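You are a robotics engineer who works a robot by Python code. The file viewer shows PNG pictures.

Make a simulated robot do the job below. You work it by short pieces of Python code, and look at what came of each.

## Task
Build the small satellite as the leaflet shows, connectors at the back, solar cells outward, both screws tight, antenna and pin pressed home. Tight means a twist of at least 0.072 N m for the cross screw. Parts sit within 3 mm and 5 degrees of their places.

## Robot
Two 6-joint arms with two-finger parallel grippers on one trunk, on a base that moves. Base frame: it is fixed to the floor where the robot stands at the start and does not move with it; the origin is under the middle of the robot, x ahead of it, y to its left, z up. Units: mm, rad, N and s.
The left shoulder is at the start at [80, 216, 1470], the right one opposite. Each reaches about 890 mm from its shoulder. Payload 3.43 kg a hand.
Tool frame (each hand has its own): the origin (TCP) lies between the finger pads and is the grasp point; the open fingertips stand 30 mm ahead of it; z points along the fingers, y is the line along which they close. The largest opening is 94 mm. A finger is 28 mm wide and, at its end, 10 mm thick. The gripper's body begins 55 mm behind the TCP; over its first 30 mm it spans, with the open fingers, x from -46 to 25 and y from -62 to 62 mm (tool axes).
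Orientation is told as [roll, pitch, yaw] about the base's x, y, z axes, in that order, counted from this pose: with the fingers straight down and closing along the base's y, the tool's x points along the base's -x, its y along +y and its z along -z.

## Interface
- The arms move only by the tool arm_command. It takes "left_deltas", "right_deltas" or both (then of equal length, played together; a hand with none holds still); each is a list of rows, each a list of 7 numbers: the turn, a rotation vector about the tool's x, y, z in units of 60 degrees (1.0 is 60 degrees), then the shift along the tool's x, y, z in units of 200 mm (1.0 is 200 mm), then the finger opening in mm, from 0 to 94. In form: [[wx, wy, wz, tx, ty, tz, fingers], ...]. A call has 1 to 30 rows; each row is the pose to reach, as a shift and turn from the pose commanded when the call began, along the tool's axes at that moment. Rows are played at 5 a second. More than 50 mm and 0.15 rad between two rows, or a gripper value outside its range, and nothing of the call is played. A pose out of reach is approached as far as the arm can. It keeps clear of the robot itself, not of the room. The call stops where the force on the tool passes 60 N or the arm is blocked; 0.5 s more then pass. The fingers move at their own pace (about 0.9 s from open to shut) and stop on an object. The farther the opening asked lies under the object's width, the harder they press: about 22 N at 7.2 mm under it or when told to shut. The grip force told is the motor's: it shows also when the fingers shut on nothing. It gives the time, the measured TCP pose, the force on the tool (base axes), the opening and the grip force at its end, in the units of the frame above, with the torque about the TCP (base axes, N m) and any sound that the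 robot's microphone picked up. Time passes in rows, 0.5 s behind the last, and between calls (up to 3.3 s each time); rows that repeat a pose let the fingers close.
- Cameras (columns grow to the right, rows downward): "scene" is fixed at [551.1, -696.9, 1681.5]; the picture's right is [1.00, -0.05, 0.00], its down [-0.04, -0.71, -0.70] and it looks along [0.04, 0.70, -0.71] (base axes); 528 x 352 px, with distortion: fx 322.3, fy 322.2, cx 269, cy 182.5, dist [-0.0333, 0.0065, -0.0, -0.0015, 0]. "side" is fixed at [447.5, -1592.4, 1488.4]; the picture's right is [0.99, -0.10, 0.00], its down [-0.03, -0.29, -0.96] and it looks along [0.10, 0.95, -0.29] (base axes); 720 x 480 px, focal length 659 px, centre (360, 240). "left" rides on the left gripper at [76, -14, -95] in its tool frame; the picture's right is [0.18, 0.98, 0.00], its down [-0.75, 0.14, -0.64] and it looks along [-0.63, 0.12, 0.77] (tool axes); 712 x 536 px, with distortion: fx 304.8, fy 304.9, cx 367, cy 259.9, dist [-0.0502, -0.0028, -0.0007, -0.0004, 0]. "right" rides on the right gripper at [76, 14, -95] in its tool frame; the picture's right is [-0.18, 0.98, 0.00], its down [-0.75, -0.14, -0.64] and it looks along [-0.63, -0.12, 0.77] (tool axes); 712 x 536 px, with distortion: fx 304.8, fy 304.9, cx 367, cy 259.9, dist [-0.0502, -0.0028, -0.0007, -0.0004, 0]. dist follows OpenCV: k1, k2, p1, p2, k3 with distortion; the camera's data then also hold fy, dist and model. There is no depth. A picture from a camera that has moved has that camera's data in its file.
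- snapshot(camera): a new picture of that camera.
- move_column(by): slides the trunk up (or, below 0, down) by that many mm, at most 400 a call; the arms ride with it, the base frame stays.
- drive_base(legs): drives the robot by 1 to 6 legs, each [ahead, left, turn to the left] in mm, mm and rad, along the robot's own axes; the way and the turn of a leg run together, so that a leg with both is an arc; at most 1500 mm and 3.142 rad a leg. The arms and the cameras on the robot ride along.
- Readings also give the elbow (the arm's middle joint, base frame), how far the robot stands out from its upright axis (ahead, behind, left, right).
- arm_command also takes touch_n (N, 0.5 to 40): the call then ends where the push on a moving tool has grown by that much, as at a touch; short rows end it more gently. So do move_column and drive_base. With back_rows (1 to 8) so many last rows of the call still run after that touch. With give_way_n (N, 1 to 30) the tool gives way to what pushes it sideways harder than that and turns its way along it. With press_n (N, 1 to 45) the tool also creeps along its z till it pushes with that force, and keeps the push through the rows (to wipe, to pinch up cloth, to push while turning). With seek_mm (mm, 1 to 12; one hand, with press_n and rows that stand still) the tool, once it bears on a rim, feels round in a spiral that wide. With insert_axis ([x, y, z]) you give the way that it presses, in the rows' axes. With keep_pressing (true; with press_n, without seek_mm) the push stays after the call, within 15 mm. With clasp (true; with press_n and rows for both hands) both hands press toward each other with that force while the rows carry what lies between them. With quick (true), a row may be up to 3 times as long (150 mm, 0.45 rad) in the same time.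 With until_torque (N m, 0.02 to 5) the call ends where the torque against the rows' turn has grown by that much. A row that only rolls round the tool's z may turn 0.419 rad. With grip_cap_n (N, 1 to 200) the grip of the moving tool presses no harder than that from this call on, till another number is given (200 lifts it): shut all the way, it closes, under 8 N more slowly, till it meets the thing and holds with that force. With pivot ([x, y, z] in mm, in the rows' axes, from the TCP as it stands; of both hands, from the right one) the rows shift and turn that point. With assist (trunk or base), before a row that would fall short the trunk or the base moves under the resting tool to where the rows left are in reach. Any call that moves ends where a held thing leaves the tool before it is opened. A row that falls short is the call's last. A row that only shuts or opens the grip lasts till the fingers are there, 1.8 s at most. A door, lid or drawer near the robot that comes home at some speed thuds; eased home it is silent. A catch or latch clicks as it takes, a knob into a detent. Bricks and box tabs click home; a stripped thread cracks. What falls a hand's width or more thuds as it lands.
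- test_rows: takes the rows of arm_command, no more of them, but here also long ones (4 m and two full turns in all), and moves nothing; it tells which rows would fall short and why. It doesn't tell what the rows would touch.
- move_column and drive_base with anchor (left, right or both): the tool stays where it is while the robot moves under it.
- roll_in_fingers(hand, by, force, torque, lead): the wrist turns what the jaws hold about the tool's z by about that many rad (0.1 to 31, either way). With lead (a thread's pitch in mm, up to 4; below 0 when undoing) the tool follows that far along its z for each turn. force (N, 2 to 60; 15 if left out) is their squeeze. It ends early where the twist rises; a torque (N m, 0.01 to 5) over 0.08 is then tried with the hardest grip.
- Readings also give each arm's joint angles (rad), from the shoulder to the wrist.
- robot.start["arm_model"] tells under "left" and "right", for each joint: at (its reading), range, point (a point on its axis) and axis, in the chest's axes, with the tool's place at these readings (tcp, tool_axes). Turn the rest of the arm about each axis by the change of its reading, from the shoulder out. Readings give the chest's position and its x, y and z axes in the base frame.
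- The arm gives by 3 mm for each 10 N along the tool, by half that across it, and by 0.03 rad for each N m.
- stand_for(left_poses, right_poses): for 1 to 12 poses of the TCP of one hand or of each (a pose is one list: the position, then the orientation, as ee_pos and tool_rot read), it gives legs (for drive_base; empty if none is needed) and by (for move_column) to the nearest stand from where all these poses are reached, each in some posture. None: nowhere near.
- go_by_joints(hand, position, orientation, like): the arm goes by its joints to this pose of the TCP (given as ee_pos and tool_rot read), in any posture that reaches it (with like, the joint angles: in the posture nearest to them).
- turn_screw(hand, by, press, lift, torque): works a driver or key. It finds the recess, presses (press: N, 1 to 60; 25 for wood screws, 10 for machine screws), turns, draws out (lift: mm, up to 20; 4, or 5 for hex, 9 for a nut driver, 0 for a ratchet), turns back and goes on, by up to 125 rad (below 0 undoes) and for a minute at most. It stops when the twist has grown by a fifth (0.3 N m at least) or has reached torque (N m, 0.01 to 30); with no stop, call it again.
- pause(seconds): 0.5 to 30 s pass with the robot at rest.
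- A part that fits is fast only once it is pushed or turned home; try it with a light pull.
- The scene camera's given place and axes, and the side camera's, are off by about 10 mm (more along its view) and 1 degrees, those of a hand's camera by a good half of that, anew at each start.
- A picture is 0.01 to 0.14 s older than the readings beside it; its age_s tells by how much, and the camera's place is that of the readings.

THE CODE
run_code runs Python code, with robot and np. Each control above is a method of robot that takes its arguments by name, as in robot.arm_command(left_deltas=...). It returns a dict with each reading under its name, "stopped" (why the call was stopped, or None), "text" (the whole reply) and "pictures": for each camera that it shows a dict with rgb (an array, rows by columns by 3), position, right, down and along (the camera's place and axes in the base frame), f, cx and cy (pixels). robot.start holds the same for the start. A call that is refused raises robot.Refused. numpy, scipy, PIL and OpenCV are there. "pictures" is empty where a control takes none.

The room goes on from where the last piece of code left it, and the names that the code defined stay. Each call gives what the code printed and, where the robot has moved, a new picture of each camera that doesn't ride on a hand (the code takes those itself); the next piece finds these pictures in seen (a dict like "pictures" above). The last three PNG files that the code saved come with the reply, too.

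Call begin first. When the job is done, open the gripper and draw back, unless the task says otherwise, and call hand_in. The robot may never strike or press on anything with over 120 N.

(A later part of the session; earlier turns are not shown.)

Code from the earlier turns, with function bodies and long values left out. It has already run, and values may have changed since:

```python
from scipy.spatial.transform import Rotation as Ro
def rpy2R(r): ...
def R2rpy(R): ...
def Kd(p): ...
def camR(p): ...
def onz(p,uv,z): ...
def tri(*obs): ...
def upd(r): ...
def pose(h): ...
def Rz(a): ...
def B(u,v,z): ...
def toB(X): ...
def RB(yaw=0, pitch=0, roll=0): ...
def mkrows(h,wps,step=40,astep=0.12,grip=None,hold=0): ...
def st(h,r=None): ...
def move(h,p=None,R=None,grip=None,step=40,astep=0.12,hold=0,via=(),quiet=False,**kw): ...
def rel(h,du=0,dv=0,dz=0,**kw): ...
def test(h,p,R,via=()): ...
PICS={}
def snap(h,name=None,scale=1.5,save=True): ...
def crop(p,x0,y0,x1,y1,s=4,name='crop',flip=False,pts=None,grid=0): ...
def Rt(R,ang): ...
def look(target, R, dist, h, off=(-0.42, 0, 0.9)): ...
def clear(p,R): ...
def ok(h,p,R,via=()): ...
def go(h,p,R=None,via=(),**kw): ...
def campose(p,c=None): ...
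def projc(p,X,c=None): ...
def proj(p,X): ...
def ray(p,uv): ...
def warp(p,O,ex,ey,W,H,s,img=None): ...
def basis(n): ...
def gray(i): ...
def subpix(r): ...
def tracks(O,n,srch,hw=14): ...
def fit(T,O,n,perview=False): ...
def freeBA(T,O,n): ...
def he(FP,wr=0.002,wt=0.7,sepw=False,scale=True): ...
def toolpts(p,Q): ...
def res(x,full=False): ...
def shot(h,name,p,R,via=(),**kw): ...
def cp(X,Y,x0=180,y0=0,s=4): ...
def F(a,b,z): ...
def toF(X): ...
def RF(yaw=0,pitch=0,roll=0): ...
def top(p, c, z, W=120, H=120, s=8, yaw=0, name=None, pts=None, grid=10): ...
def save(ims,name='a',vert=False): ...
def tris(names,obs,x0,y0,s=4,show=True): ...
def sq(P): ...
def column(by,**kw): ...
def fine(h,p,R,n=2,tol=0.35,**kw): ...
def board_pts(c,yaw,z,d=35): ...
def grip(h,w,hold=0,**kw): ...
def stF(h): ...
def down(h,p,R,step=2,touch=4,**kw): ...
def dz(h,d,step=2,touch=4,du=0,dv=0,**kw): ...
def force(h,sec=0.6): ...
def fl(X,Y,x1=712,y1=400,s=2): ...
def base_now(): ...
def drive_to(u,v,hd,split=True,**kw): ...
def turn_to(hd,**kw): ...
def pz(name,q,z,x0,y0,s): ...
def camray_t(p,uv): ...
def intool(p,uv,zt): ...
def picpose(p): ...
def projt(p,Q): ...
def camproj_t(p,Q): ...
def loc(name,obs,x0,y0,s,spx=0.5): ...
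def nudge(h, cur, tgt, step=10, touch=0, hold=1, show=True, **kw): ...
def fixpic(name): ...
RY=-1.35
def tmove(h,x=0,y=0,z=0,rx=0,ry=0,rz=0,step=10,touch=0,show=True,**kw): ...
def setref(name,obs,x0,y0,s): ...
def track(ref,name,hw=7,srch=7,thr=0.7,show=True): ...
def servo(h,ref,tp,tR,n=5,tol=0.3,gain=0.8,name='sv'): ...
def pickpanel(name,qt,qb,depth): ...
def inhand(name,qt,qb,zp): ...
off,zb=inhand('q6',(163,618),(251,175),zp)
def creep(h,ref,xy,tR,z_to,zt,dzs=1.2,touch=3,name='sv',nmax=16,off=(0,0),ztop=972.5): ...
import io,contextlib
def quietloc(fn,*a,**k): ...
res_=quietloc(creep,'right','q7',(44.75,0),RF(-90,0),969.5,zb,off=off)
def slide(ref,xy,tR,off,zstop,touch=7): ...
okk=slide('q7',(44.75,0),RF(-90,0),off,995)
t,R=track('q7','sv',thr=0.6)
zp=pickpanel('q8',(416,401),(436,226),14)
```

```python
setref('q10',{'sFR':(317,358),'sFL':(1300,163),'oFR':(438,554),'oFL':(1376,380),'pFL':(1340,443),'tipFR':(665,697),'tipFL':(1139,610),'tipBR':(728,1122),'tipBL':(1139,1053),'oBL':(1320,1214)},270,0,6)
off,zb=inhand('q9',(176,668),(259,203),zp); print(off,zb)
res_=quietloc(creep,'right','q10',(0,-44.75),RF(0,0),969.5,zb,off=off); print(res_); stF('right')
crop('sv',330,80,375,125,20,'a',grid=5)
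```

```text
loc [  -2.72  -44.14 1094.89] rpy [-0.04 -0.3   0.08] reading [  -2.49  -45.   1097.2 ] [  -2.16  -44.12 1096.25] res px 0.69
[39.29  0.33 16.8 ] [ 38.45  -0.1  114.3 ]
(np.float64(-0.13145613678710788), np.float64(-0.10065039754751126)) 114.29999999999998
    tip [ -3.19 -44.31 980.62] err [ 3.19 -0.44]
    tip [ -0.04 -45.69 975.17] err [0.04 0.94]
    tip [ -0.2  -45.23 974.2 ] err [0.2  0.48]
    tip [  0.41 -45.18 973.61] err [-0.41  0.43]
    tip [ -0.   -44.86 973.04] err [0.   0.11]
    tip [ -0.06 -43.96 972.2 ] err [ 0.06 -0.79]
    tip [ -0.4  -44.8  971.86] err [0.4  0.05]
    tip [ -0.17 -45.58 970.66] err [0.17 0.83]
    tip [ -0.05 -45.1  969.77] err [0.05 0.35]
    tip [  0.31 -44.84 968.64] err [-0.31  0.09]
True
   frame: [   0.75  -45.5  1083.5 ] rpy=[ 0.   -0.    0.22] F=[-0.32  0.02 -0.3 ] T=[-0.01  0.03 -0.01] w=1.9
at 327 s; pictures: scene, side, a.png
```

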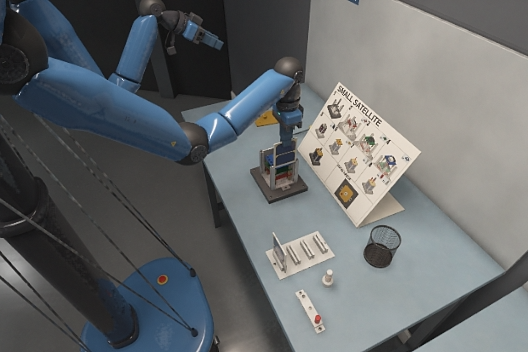

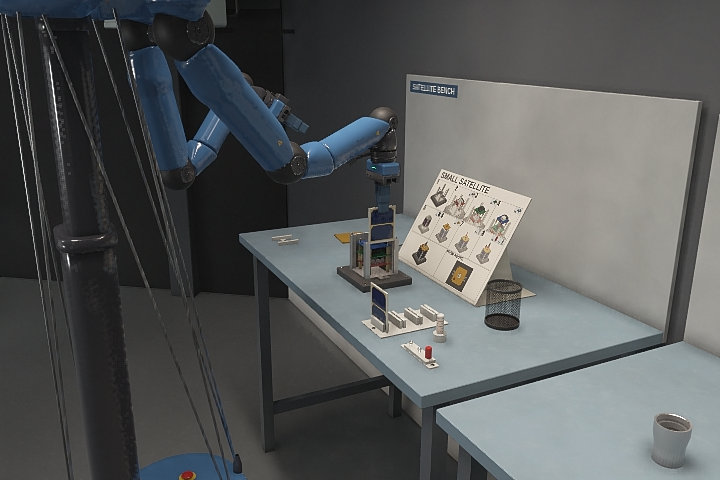

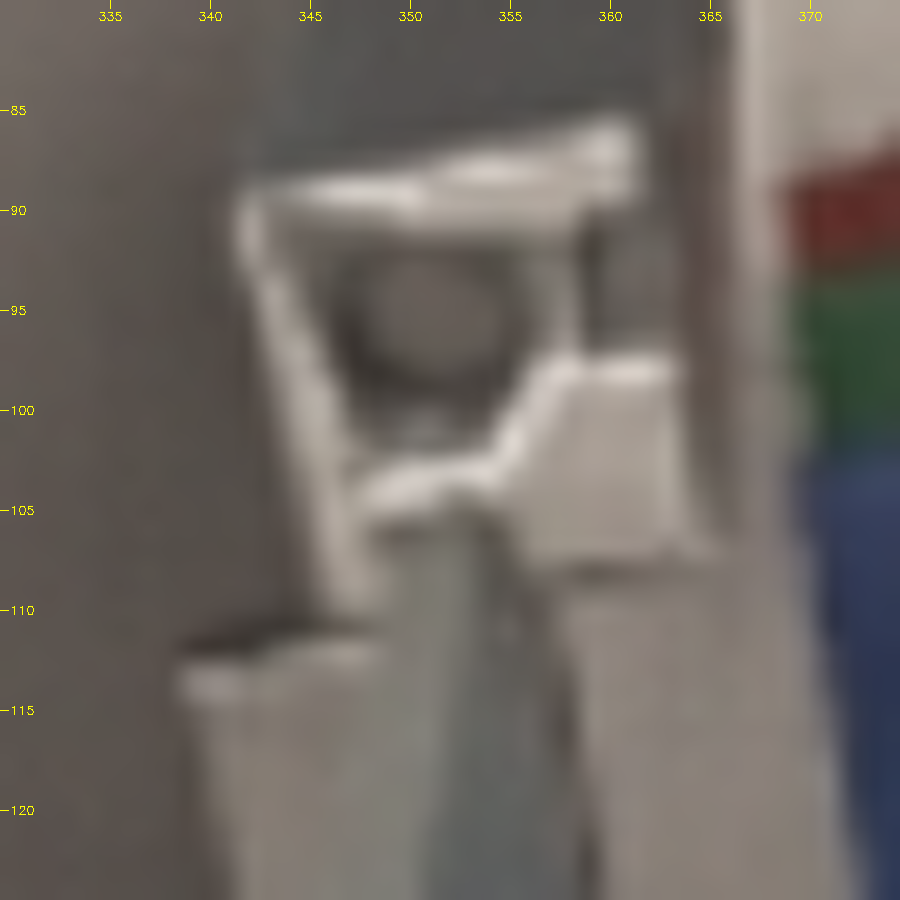

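```python
okk=slide('q10',(0,-44.75),RF(0,0),off,990.5)
if okk:
    grip('right',9)
    tmove('right',z=-45,step=10)
snap('right','sv',save=False); t,R=track('q10','sv',thr=0.6)
crop('sv',270,20,590,280,4,'a',grid=20,pts=camproj_t(PICS['sv'],(np.array([F(a,-44.85,972) for a in(-39,39)])-t)@R))
if okk:
    go('right',B(580,-300,1030),RB(45,0),grip=18)
    go('right',B(493,-425,990),RB(90+RY,0),hold=1)
    p=snap('right','q11',save=False); crop('q11',240,40,480,300,4,'b',grid=20)
```

```text
frame: [   0.65  -45.47 1072.4 ] rpy=[-0.   -0.11  0.22] F=[ 0.07 -0.35 -0.7 ] T=[ 0.01 -0.03  0.04] w=1.9 
10 loc [   0.48  -44.98 1071.06] rpy [ 0.01 -0.16  0.09] reading [   0.65  -45.47 1072.4 ] [  -0.11  -44.57 1070.97] res px 0.88
   frame: [  1.39 -44.68 990.8 ] rpy=[0.   0.11 0.05] F=[ 0.92 -0.38 -0.4 ] T=[ 0.01 -0.04  0.  ] w=1.9 
right t=335.7 B=[ 637.98 -174.45  990.3 ] roll/pitch/yaw=[ 0.    0.11 -1.2 ] F=[ 0.59 -0.14 -0.4 ] T=[-0.02 -0.   -0.02] w=10.2 gf=0.1 stop=None
   frame: [  -0.51  -44.59 1036.4 ] rpy=[0.   0.11 0.05] F=[-0.65  0.27  0.1 ] T=[ 0.01 -0.04 -0.03] w=10.2 
8 loc [  -1.02  -44.84 1036.05] rpy [ 0.03  0.   -0.02] reading [  -0.51  -44.59 1036.4 ] [  -0.58  -44.93 1036.74] res px 0.8
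right t=339.2 B=[ 580.99 -300.99 1029.1 ] roll/pitch/yaw=[ 0.23  0.29 44.92] F=[ 0.5 -0.1 -0.1] T=[-0.01  0.01 -0.01] w=18.2 gf=0.0 stop=None
    ["right joints allow a turn about the tool's z of: [3.665, -2.269]"]
right t=341.3 B=[ 493.38 -423.91  990.3 ] roll/pitch/yaw=[ 0.11 -0.23 88.58] F=[-0.28  0.11  0.  ] T=[-0.01 -0.02  0.  ] w=18.2 gf=0.0 stop=None
    ["right joints allow a turn about the tool's z of: [4.712, -1.047]"]
at 341 s; pictures: scene, side, a.png, b.png
```

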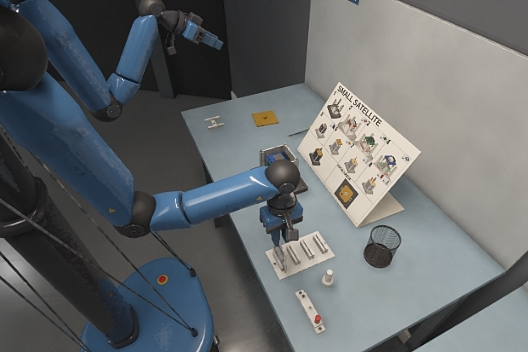

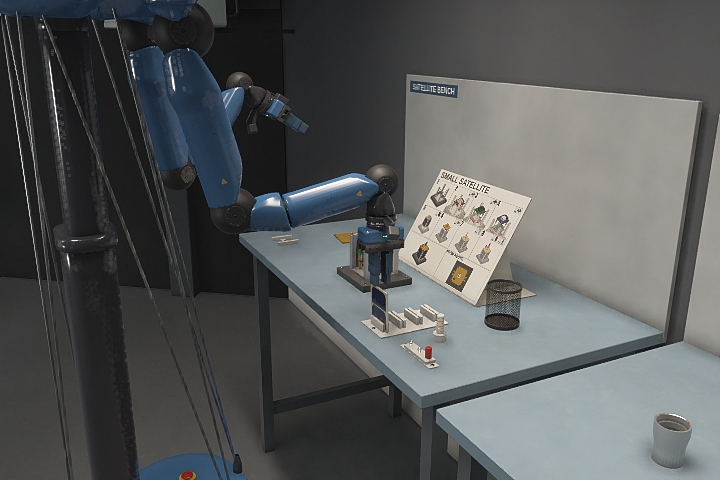

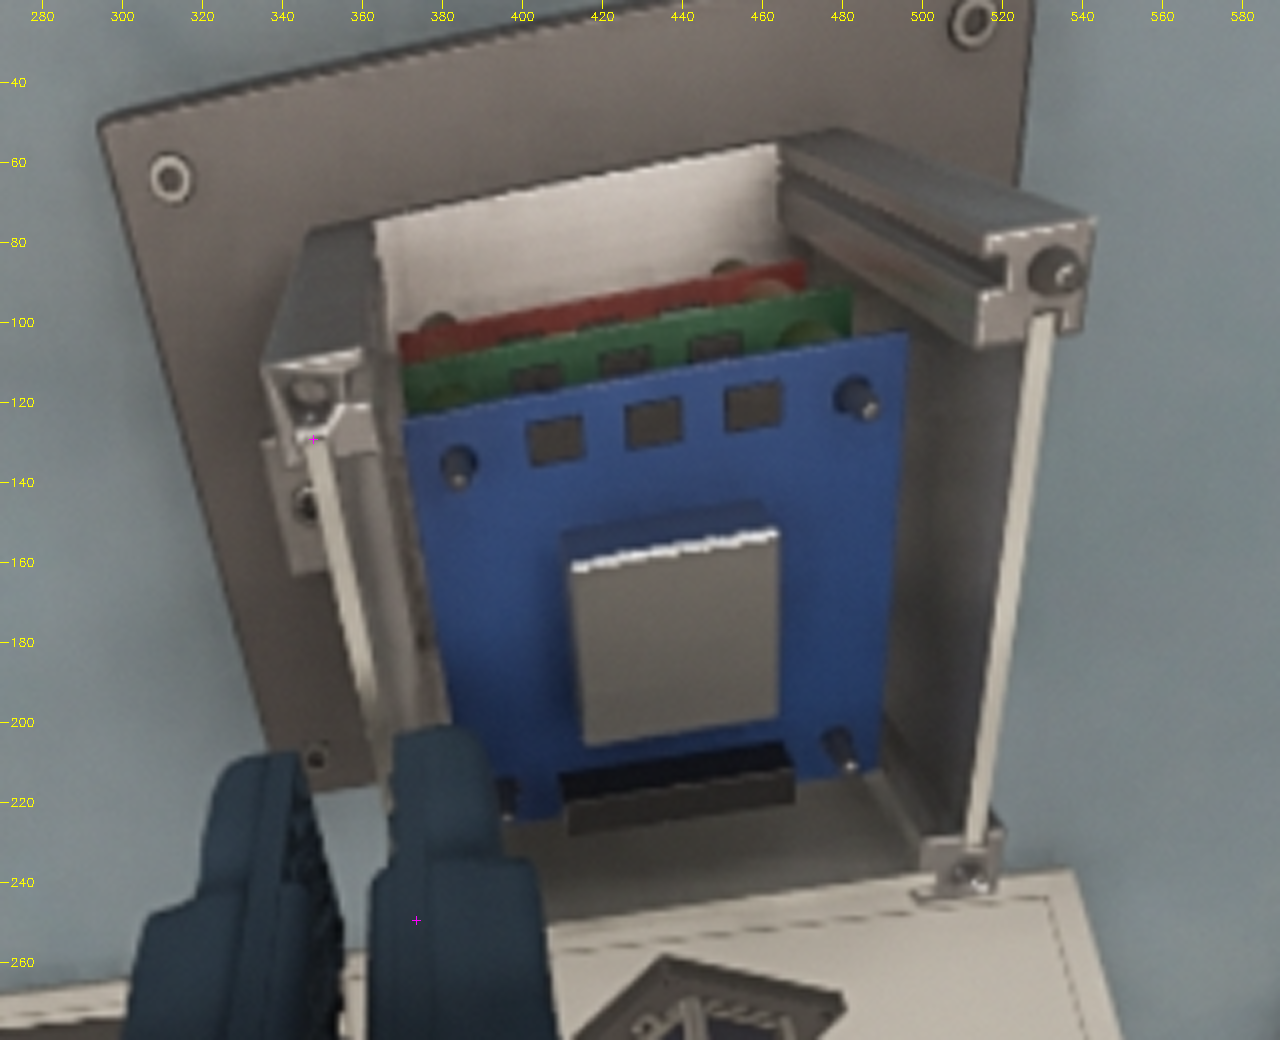

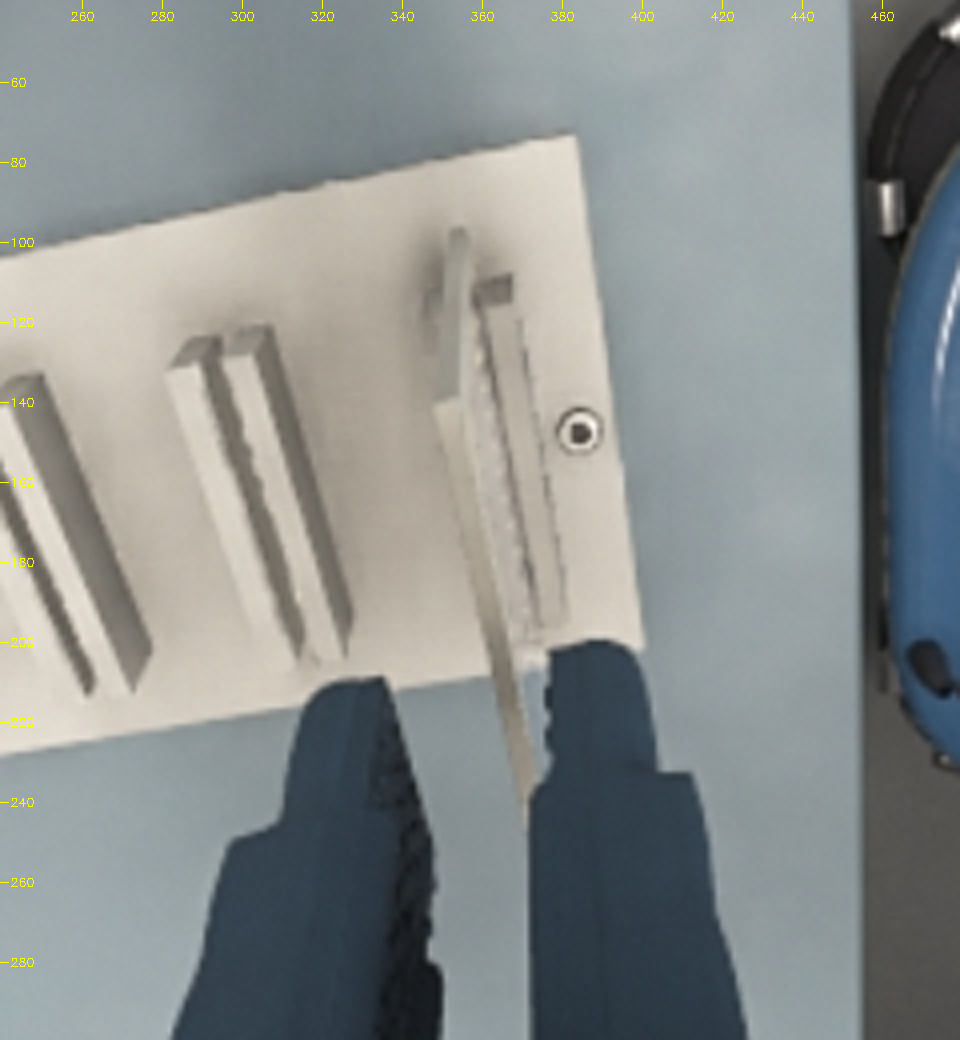

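```python
zp=pickpanel('q11',(447,401),(458,228),16)
go('right',B(600,-400,1050),RB(88,0),step=20)
go('right',B(650,-290,1094),RB(88,0),step=25,hold=1)
p=snap('right','q12',save=False); crop('q12',320,80,400,220,8,'b',grid=10)
shot('right','q13',F(-44.85,0,1093),RF(90,0),step=25)
crop('q13',200,0,440,220,6,'a',grid=20)
```

```text
[39.85  3.2  40.4 ] [ 38.48   0.4  138.4 ]
   frame: [-139.73 -297.96  965.1 ] rpy=[ 0.23 -0.23 89.83] F=[ 0.2  1.  -0.3] T=[0.01 0.01 0.  ] w=14.1 
right t=344.0 B=[ 491.98 -423.12  963.8 ] roll/pitch/yaw=[ 0.   -0.23 88.58] F=[ 0.59 -0.67  0.1 ] T=[ 0.04 -0.06 -0.02] w=1.8 gf=22.0 stop=None
   frame: [-139.66 -299.17  999.2 ] rpy=[ 0.   -0.23 89.83] F=[-0.93 -0.16  0.  ] T=[-0.01 -0.01 -0.02] w=1.8 
right t=347.7 B=[ 600.27 -398.76 1050.6 ] roll/pitch/yaw=[ 0.    0.11 88.29] F=[ 0.12  0.82 -0.5 ] T=[-0.02  0.03 -0.01] w=1.8 gf=21.9 stop=None
    ["right joints allow a turn about the tool's z of: [4.538, -1.222]"]
right t=349.5 B=[ 647.99 -292.41 1094.4 ] roll/pitch/yaw=[-0.06  0.11 87.83] F=[-0.09  0.04 -0.8 ] T=[ 0.01 -0.01  0.01] w=1.8 gf=21.7 stop=None
    ["right joints allow a turn about the tool's z of: [4.363, -1.396]"]
right t=351.9 B=[ 595.02 -126.95 1091.9 ] roll/pitch/yaw=[-0.06 -0.23 88.69] F=[ 0.28 -0.11 -0.8 ] T=[0.03 0.01 0.02] w=1.8 gf=22.0 stop=None
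at 352 s; pictures: scene, side, b.png, a.png
```

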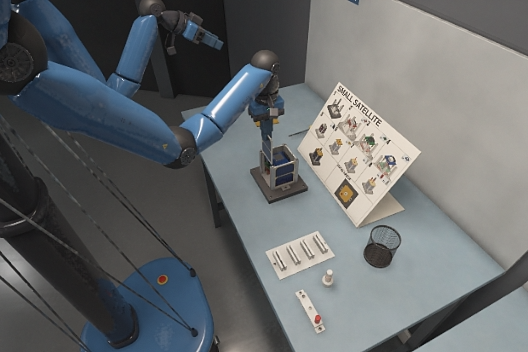

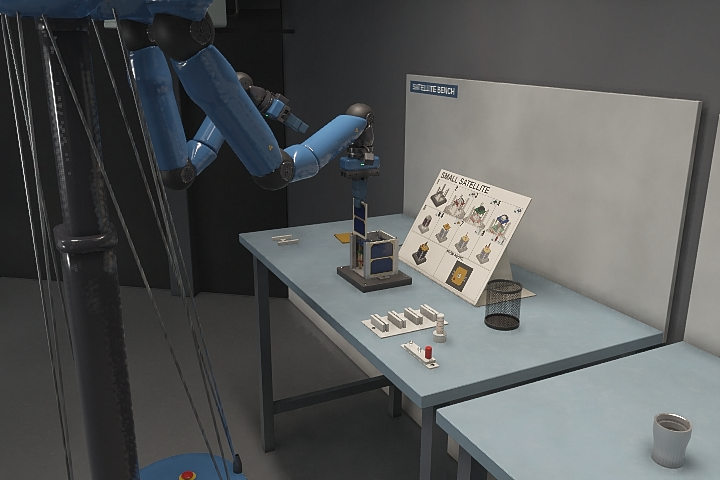

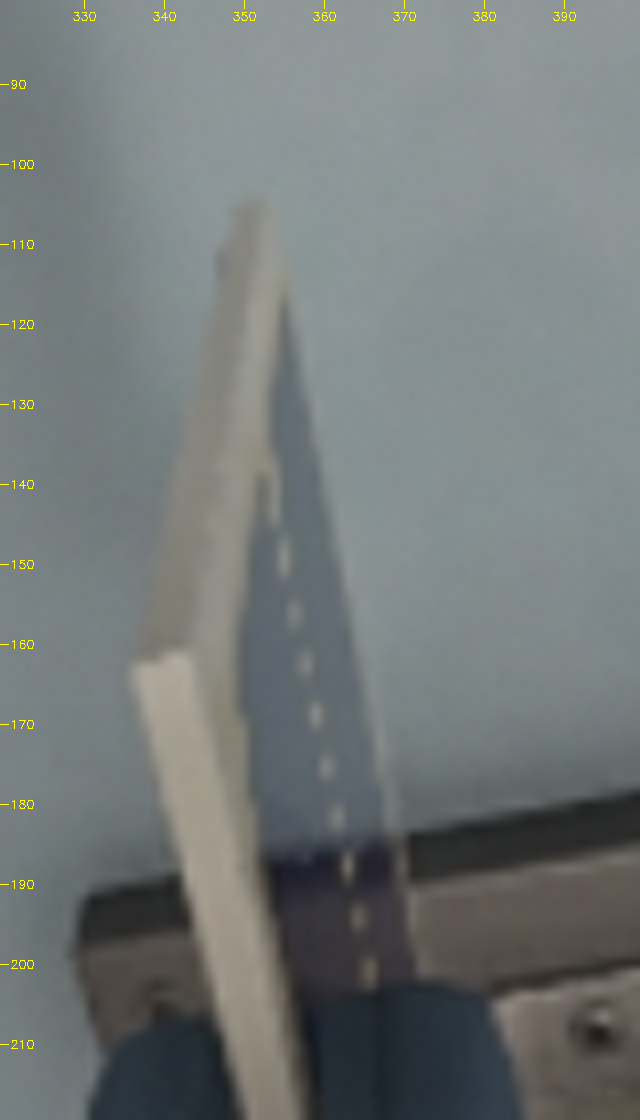

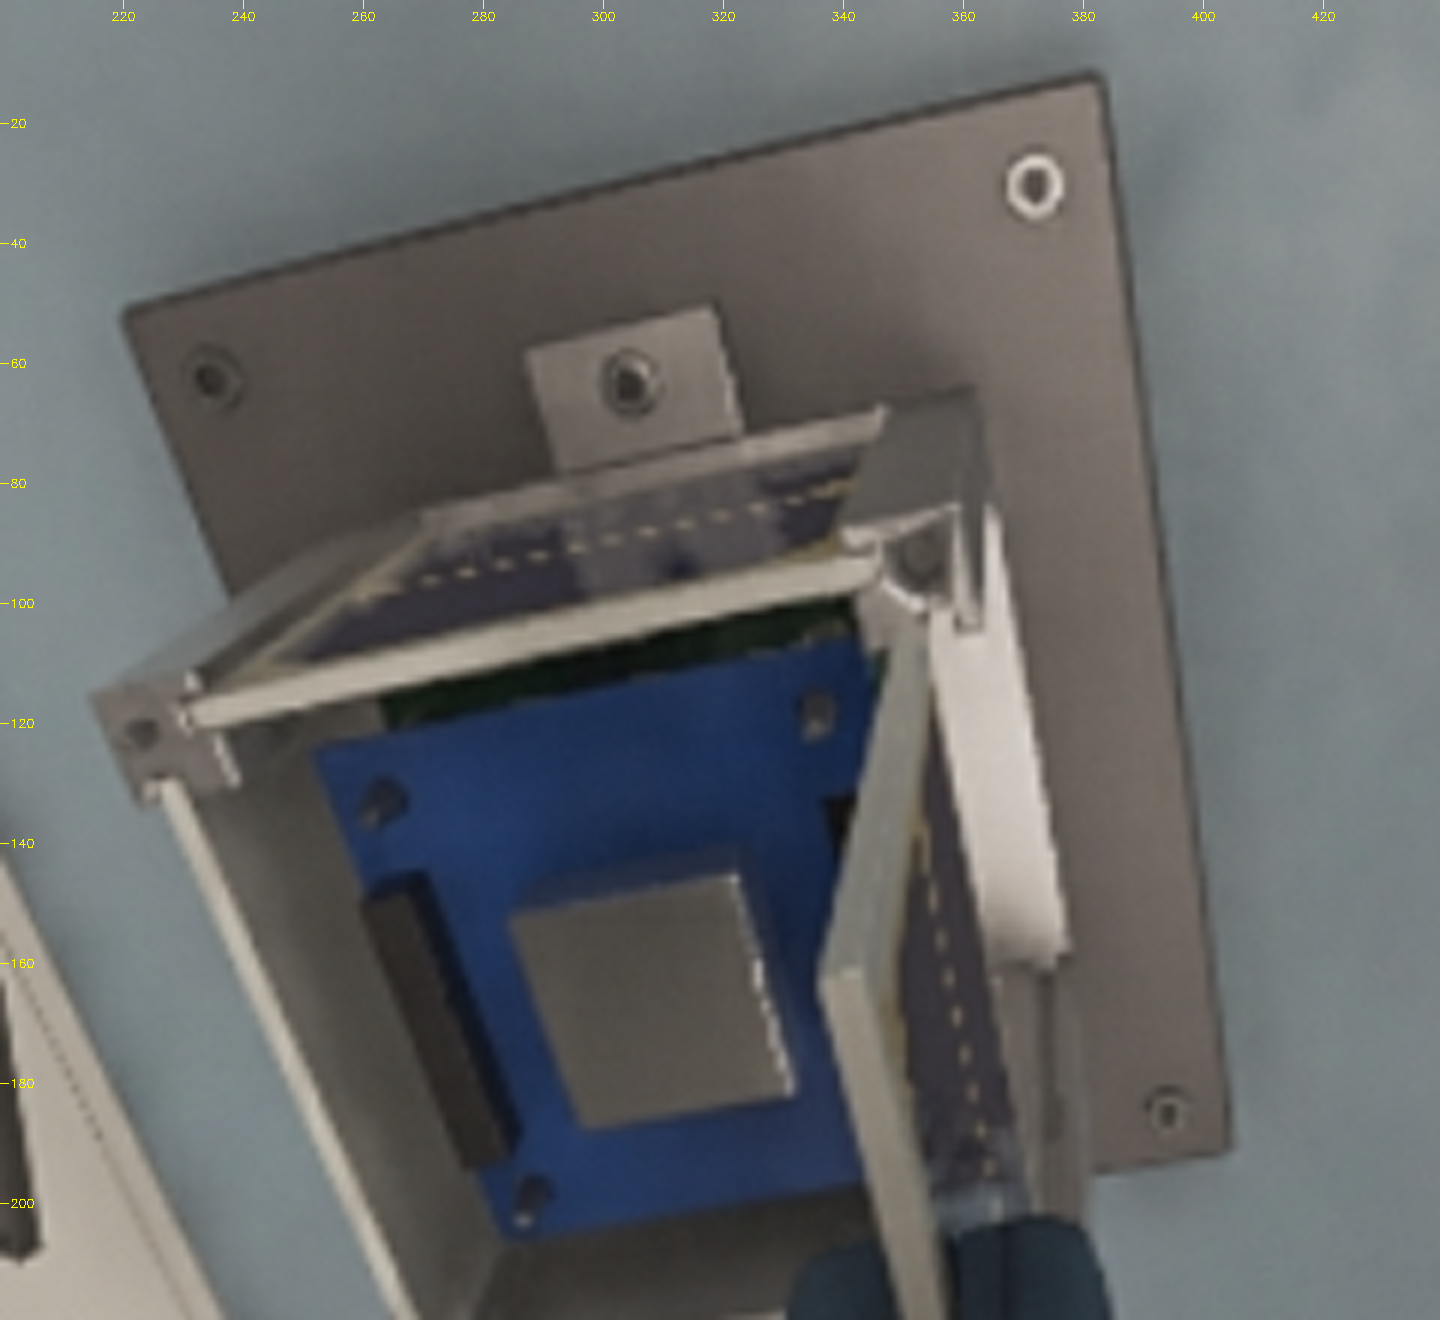

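```python
setref('q13',{'sBR':(213,378),'sFR':(1035,185),'tabR':(631,383),'oBR':(89,693),'oFR':(960,504),'pBR':(137,738),'tipBR':(369,820),'tipFR':(812,732),'tipBL':(524,1217),'sFL':(1167,1112)},200,0,6)
off,zb=inhand('q12',(160,658),(252,201),zp); print(off,zb)
res_=quietloc(creep,'right','q13',(-44.75,0),RF(90,0),969.5,zb,off=off); print(res_); stF('right')
crop('sv',330,80,375,125,20,'a',grid=5)
```

```text
loc [ -42.68    0.38 1090.67] rpy [-0.05 -0.27 89.96] reading [ -43.03    1.61 1091.9 ] [ -42.89    1.04 1091.17] res px 0.59
[41.21  0.28 13.3 ] [ 39.42  -0.3  110.8 ]
(np.float64(1.317217335024779), np.float64(-0.2991872697978337)) 110.79999999999998
    tip [-42.28  -1.46 979.87] err [-2.47  1.46]
    tip [-43.65  -0.64 975.91] err [-1.1   0.64]
    tip [-44.6   -0.15 975.  ] err [-0.15  0.15]
    tip [-44.77   1.21 973.13] err [ 0.02 -1.21]
    tip [-44.81   0.74 973.28] err [ 0.06 -0.74]
    tip [-44.99  -0.11 972.65] err [0.24 0.11]
    tip [-44.91  -0.67 971.88] err [0.16 0.67]
    tip [-44.81  -0.69 971.7 ] err [0.06 0.69]
    tip [-44.19   0.01 970.27] err [-0.56 -0.01]
    tip [-44.47   0.43 969.89] err [-0.28 -0.43]
    tip [-44.78   0.05 968.11] err [ 0.03 -0.05]
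True
   frame: [ -45.3     1.84 1079.3 ] rpy=[-0.06  0.11 89.89] F=[ 0.38 -0.91  0.9 ] T=[-0.1  -0.1  -0.04] w=1.8
at 357 s; pictures: scene, side, a.png
```

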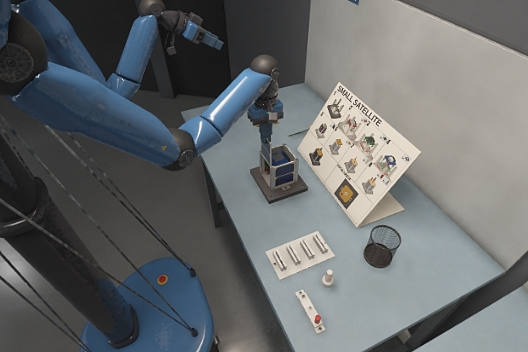

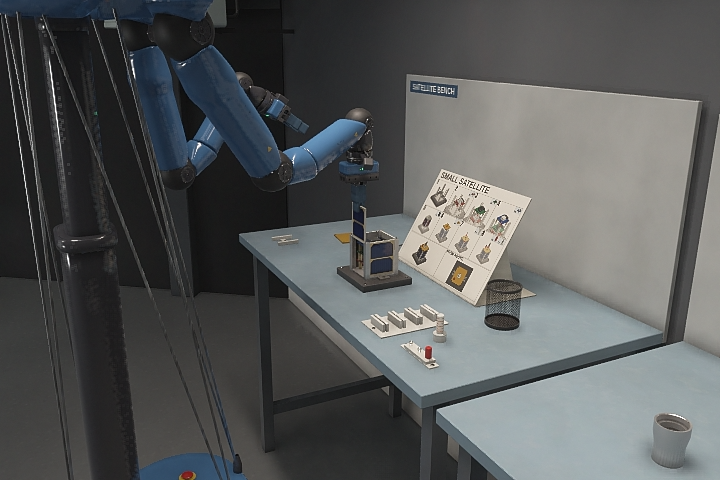

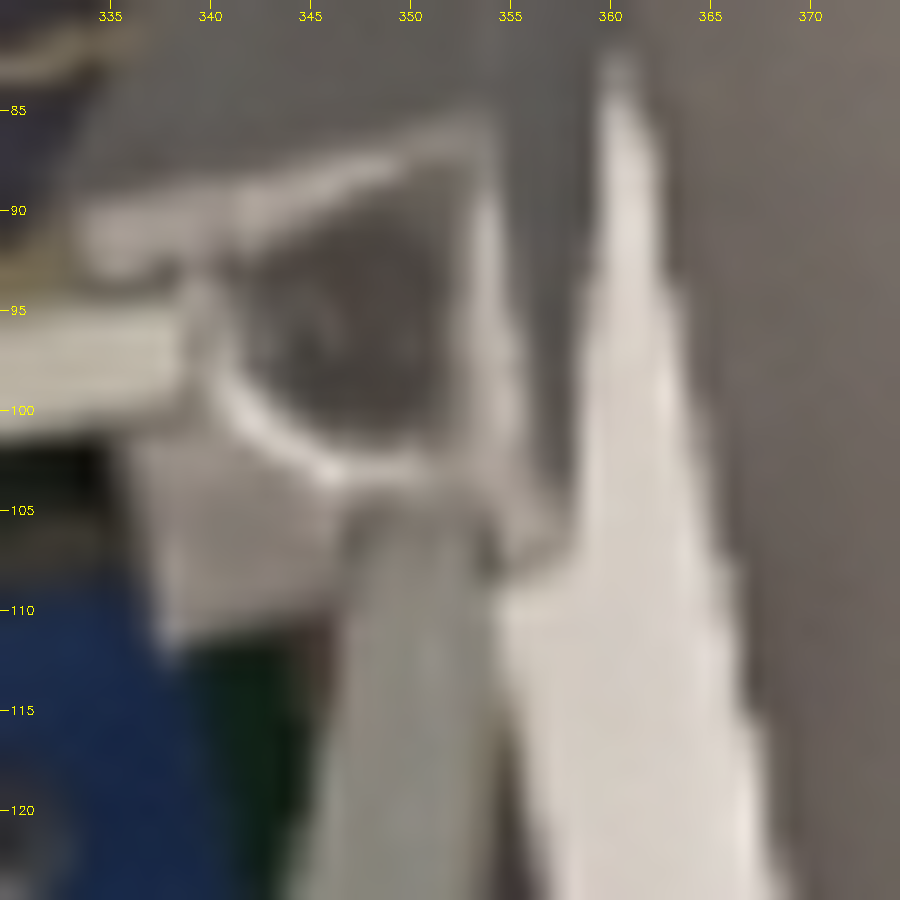

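```python
okk=slide('q13',(-44.75,0),RF(90,0),off,987.5)
if okk:
    grip('right',9)
    tmove('right',z=-50,step=10)
    shot('right','q14',F(0,0,1035),RF(0,0),grip=94)
    crop('q14',220,20,520,300,4,'a',grid=20)
    go('right',B(560,-420,1020),RB(0,0))
    shot('right','s0',B(500,-575,960),RB(0,0))
    shot('right','s1',B(500,-575,960),RB(-90,0))
    crop('s0',160,0,560,330,3.5,'b',grid=20); crop('s1',200,0,600,330,3.5,'c',grid=20)
```

```text
frame: [ -46.02    1.91 1067.5 ] rpy=[ 0.06  0.11 89.89] F=[ 0.07 -0.35 -0.6 ] T=[-0.07 -0.   -0.02] w=1.8 
10 loc [ -44.72    1.46 1067.35] rpy [ 0.13 -0.03 89.98] reading [ -46.02    1.91 1067.5 ] [ -45.14    2.03 1067.64] res px 1.32
   frame: [-45.41   2.1  988.2 ] rpy=[ 0.06  0.11 89.89] F=[ 2.16 -1.32  1.1 ] T=[-0.12 -0.    0.  ] w=1.8 
right t=366.7 B=[ 592.53 -126.69  987.1 ] roll/pitch/yaw=[ 0.06  0.11 88.64] F=[ 0.36 -0.69 -0.9 ] T=[-0.   -0.01  0.03] w=10.1 gf=0.0 stop=None
   frame: [ -45.22    1.49 1038.  ] rpy=[-0.06  0.11 89.89] F=[0.24 0.33 0.1 ] T=[ 0.01 -0.03 -0.02] w=10.1 
right t=372.4 B=[ 637.56 -128.65 1033.8 ] roll/pitch/yaw=[-0.06 -0.11 -1.09] F=[-0.13 -0.05  0.2 ] T=[-0.01  0.01  0.01] w=93.6 gf=0.2 stop=None
right t=374.6 B=[ 561.71 -417.61 1022.9 ] roll/pitch/yaw=[ 0.11  0.11 -0.11] F=[-0.5   0.64  0.7 ] T=[-0.01  0.03  0.01] w=93.6 gf=0.0 stop=None
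    ["right joints allow a turn about the tool's z of: [3.142, -2.793]"]
right t=376.8 B=[ 499.29 -578.14  958.7 ] roll/pitch/yaw=[ 0.11  0.11 -0.11] F=[0.71 0.68 0.  ] T=[0.02 0.01 0.04] w=93.6 gf=0.0 stop=None
right t=380.4 B=[ 499.32 -574.91  959.1 ] roll/pitch/yaw=[ -0.11   0.11 -89.67] F=[ 0.69 -0.17 -0.5 ] T=[-0.01  0.01 -0.01] w=93.6 gf=0.1 stop=None
at 380 s; pictures: scene, side, a.png, b.png, c.png
```

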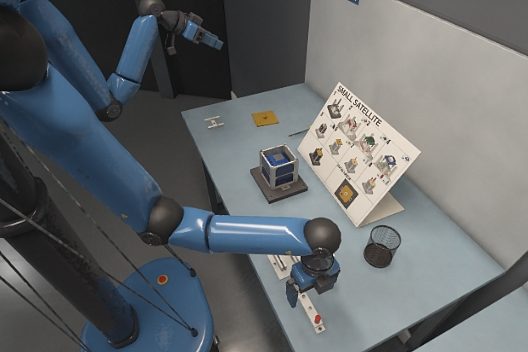

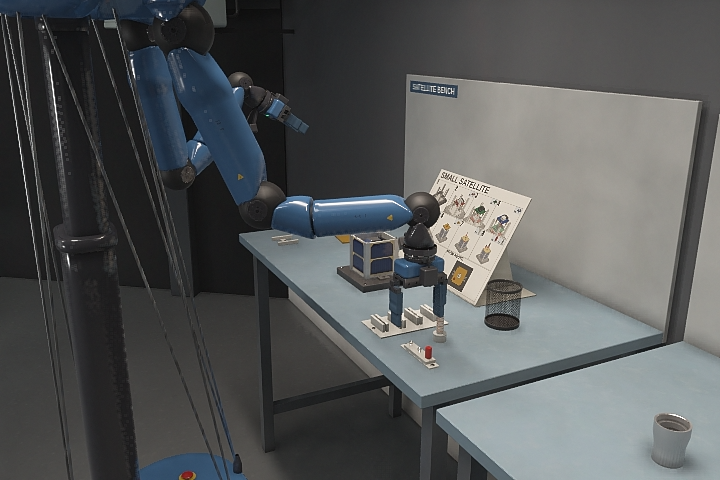

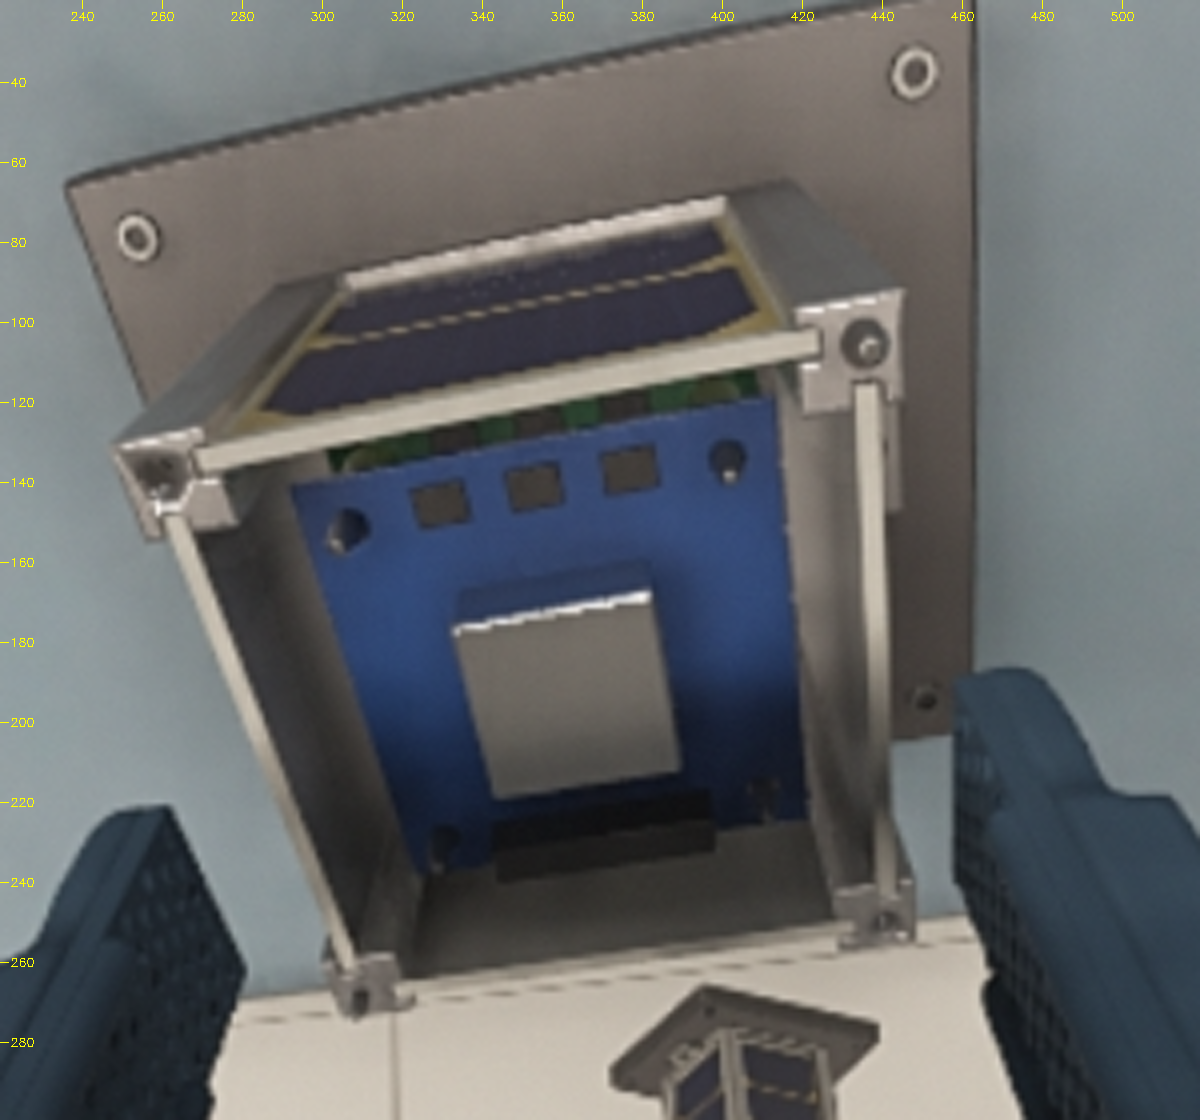

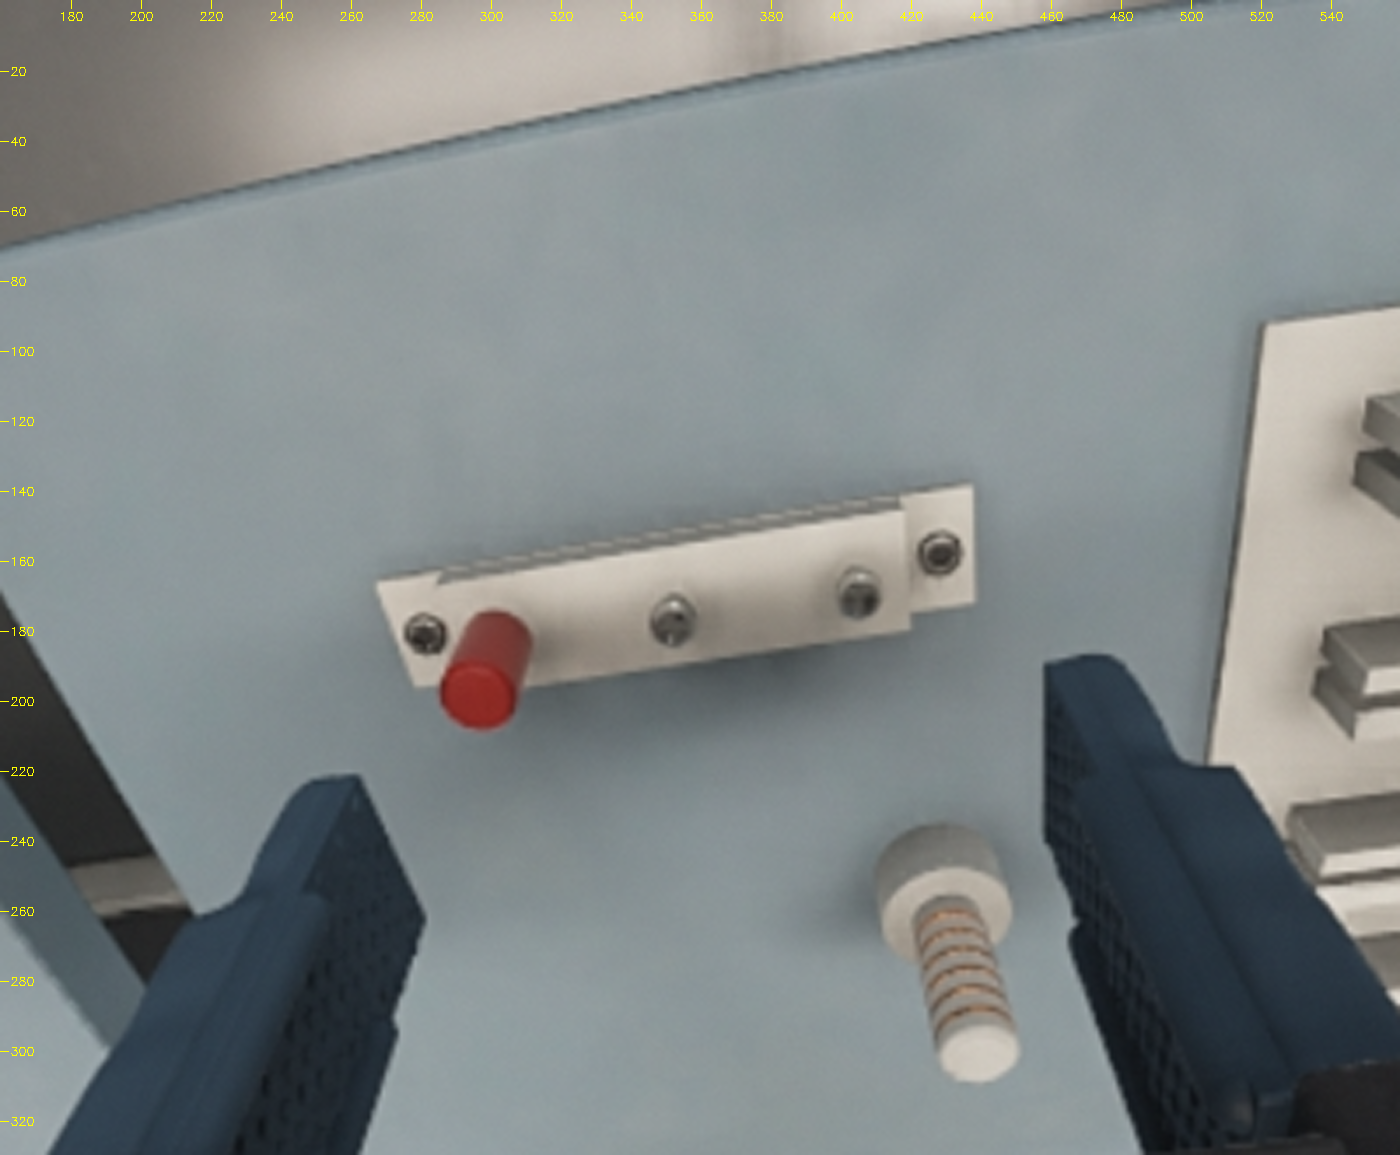

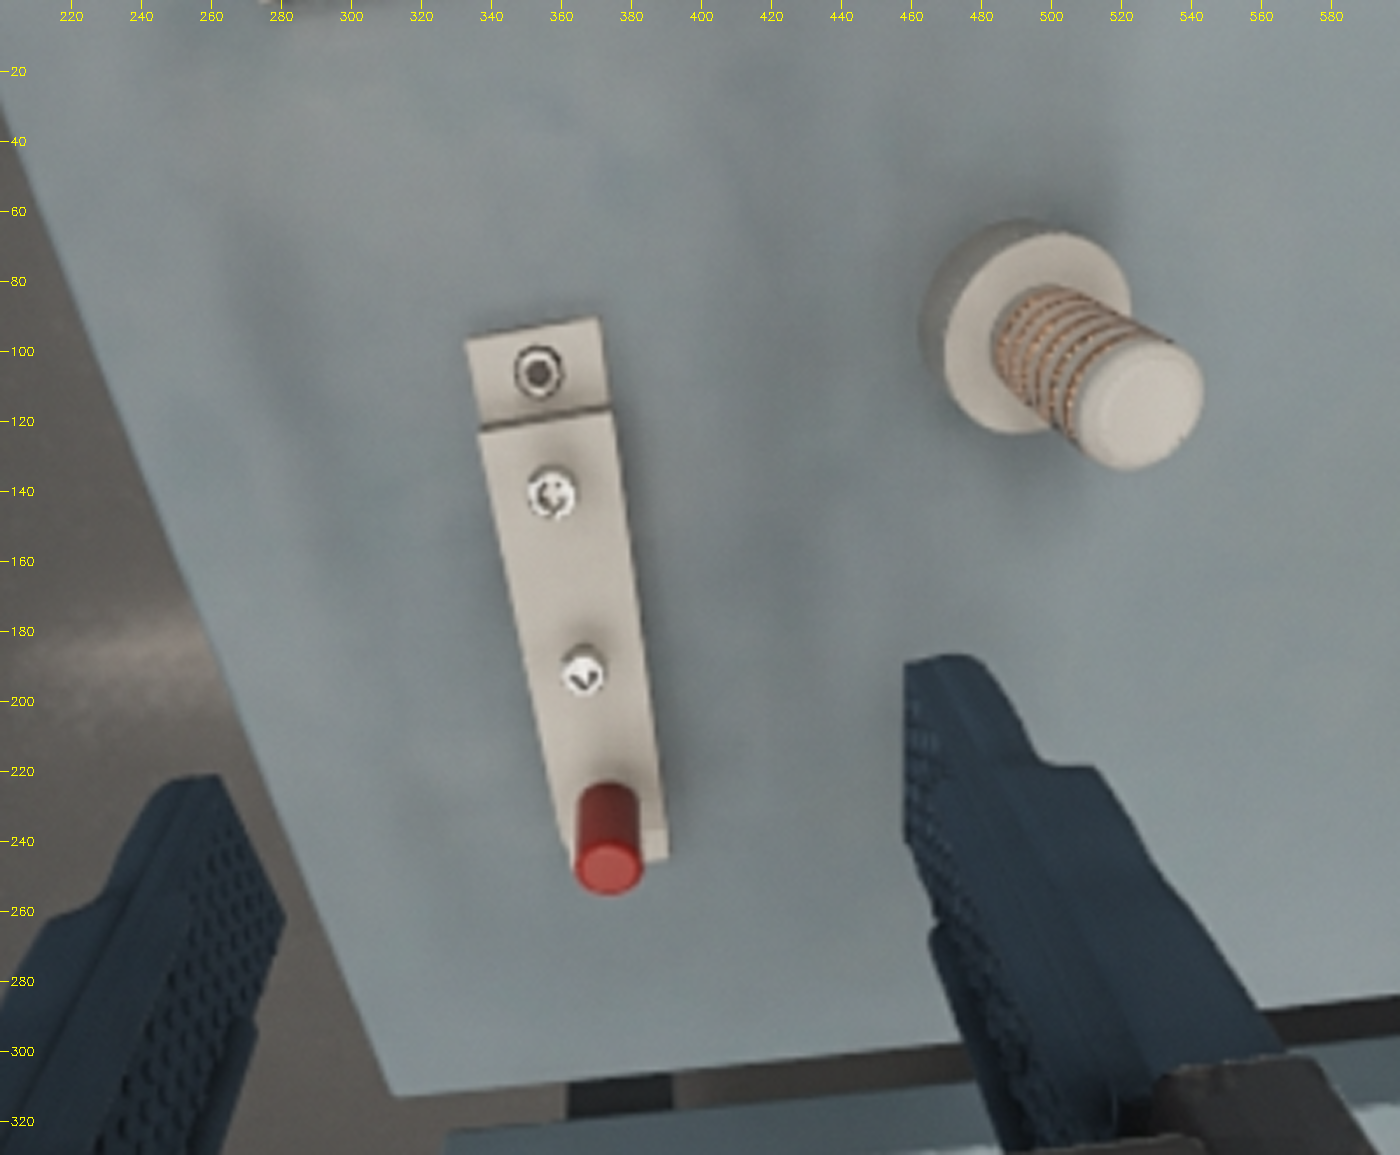

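```python
SP={}
for k,a,b in [('scr1',(858,599),(551,496)),('scr2',(672,626),(584,676)),('pin',(478,696),(609,868)),('ant',(979,1054),(1143,408)),('bolt',(940,553),(539,372)),('blkFL',(905,510),(479,433)),('blkBL',(911,629),(612,413)),('footFL',(972,485),(466,340)),('antbase',(947,915),(1037,333))]:
    X,e=tri((PICS['s0'],cp(*a,160,0,3.5)),(PICS['s1'],cp(*b,200,0,3.5))); SP[k]=toB(X); print(k,SP[k],e)
go('right',B(560,-450,1230),RB(0,55),via=[(B(540,-520,1030),RB(-45,0))])
drive_to(150,-115,0)
go('left',B(740,250,1040),RB(0,0),grip=94)
column(-70)
shot('left','l0',B(755,255,965),RB(0,0))
shot('left','l1',B(760,255,965),RB(90,0))
crop('l0',200,20,520,290,4,'a',grid=20); crop('l1',200,20,520,290,4,'b',grid=20)
```

```text
scr1 [ 499.53 -550.69  868.29] [0.2, 0.2]
scr2 [ 498.99 -585.51  868.05] [0.6, 0.6]
pin [ 498.27 -619.83  884.79] [0.7, 0.7]
ant [ 582.58 -538.76  907.24] [0.7, 0.7]
bolt [ 499.98 -533.62  853.06] [0.5, 0.5]
blkFL [ 488.14 -540.26  859.53] [0.5, 0.5]
blkBL [ 511.71 -540.95  859.28] [0.6, 0.6]
footFL [ 488.41 -526.67  851.74] [0.4, 0.4]
antbase [ 582.65 -538.37  863.49] [0.7, 0.7]
right t=384.5 B=[ 558.56 -447.89 1230.1 ] roll/pitch/yaw=[-0.11 55.06 -0.34] F=[-0.23 -0.55  0.7 ] T=[ 0.01 -0.01 -0.02] w=93.6 gf=0.1 stop=None
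    ["right joints allow a turn about the tool's z of: [3.142, -2.618]"]
base [ 152.1 -111.1   -0.5] None
left t=386.7 B=[ 678.12  219.9  1243.7 ] roll/pitch/yaw=[ 0.17 54.66 -0.06] F=[ 0.73  0.46 -0.5 ] T=[ 0.   -0.02 -0.01] w=42.5 gf=0.0 stop=None
right t=386.7 B=[ 676.32 -455.21 1228.8 ] roll/pitch/yaw=[-0.06 55.18 -0.63] F=[-0.56 -0.31 -0.3 ] T=[ 0.01  0.01 -0.04] w=93.6 gf=0.1 stop=None
left t=388.9 B=[ 737.93  250.45 1040.3 ] roll/pitch/yaw=[-0.11  0.06 -0.29] F=[-0.76  0.53  0.5 ] T=[ 0.    0.   -0.01] w=93.6 gf=0.0 stop=None
    ["left joints allow a turn about the tool's z of: [2.618, -3.142]"]
chest [182.5, -50.2, 1434.2] None
left t=391.6 B=[756.03 251.34 964.6 ] roll/pitch/yaw=[ 0.06 -0.34  0.29] F=[-0.16  0.39  0.5 ] T=[ 0.03  0.01 -0.05] w=93.6 gf=0.1 stop=None
left t=395.4 B=[759.33 256.47 963.5 ] roll/pitch/yaw=[-0.23  0.06 90.07] F=[-0.27 -0.65  0.  ] T=[0.01 0.01 0.02] w=93.6 gf=0.1 stop=None
at 395 s; pictures: scene, side, a.png, b.png
```

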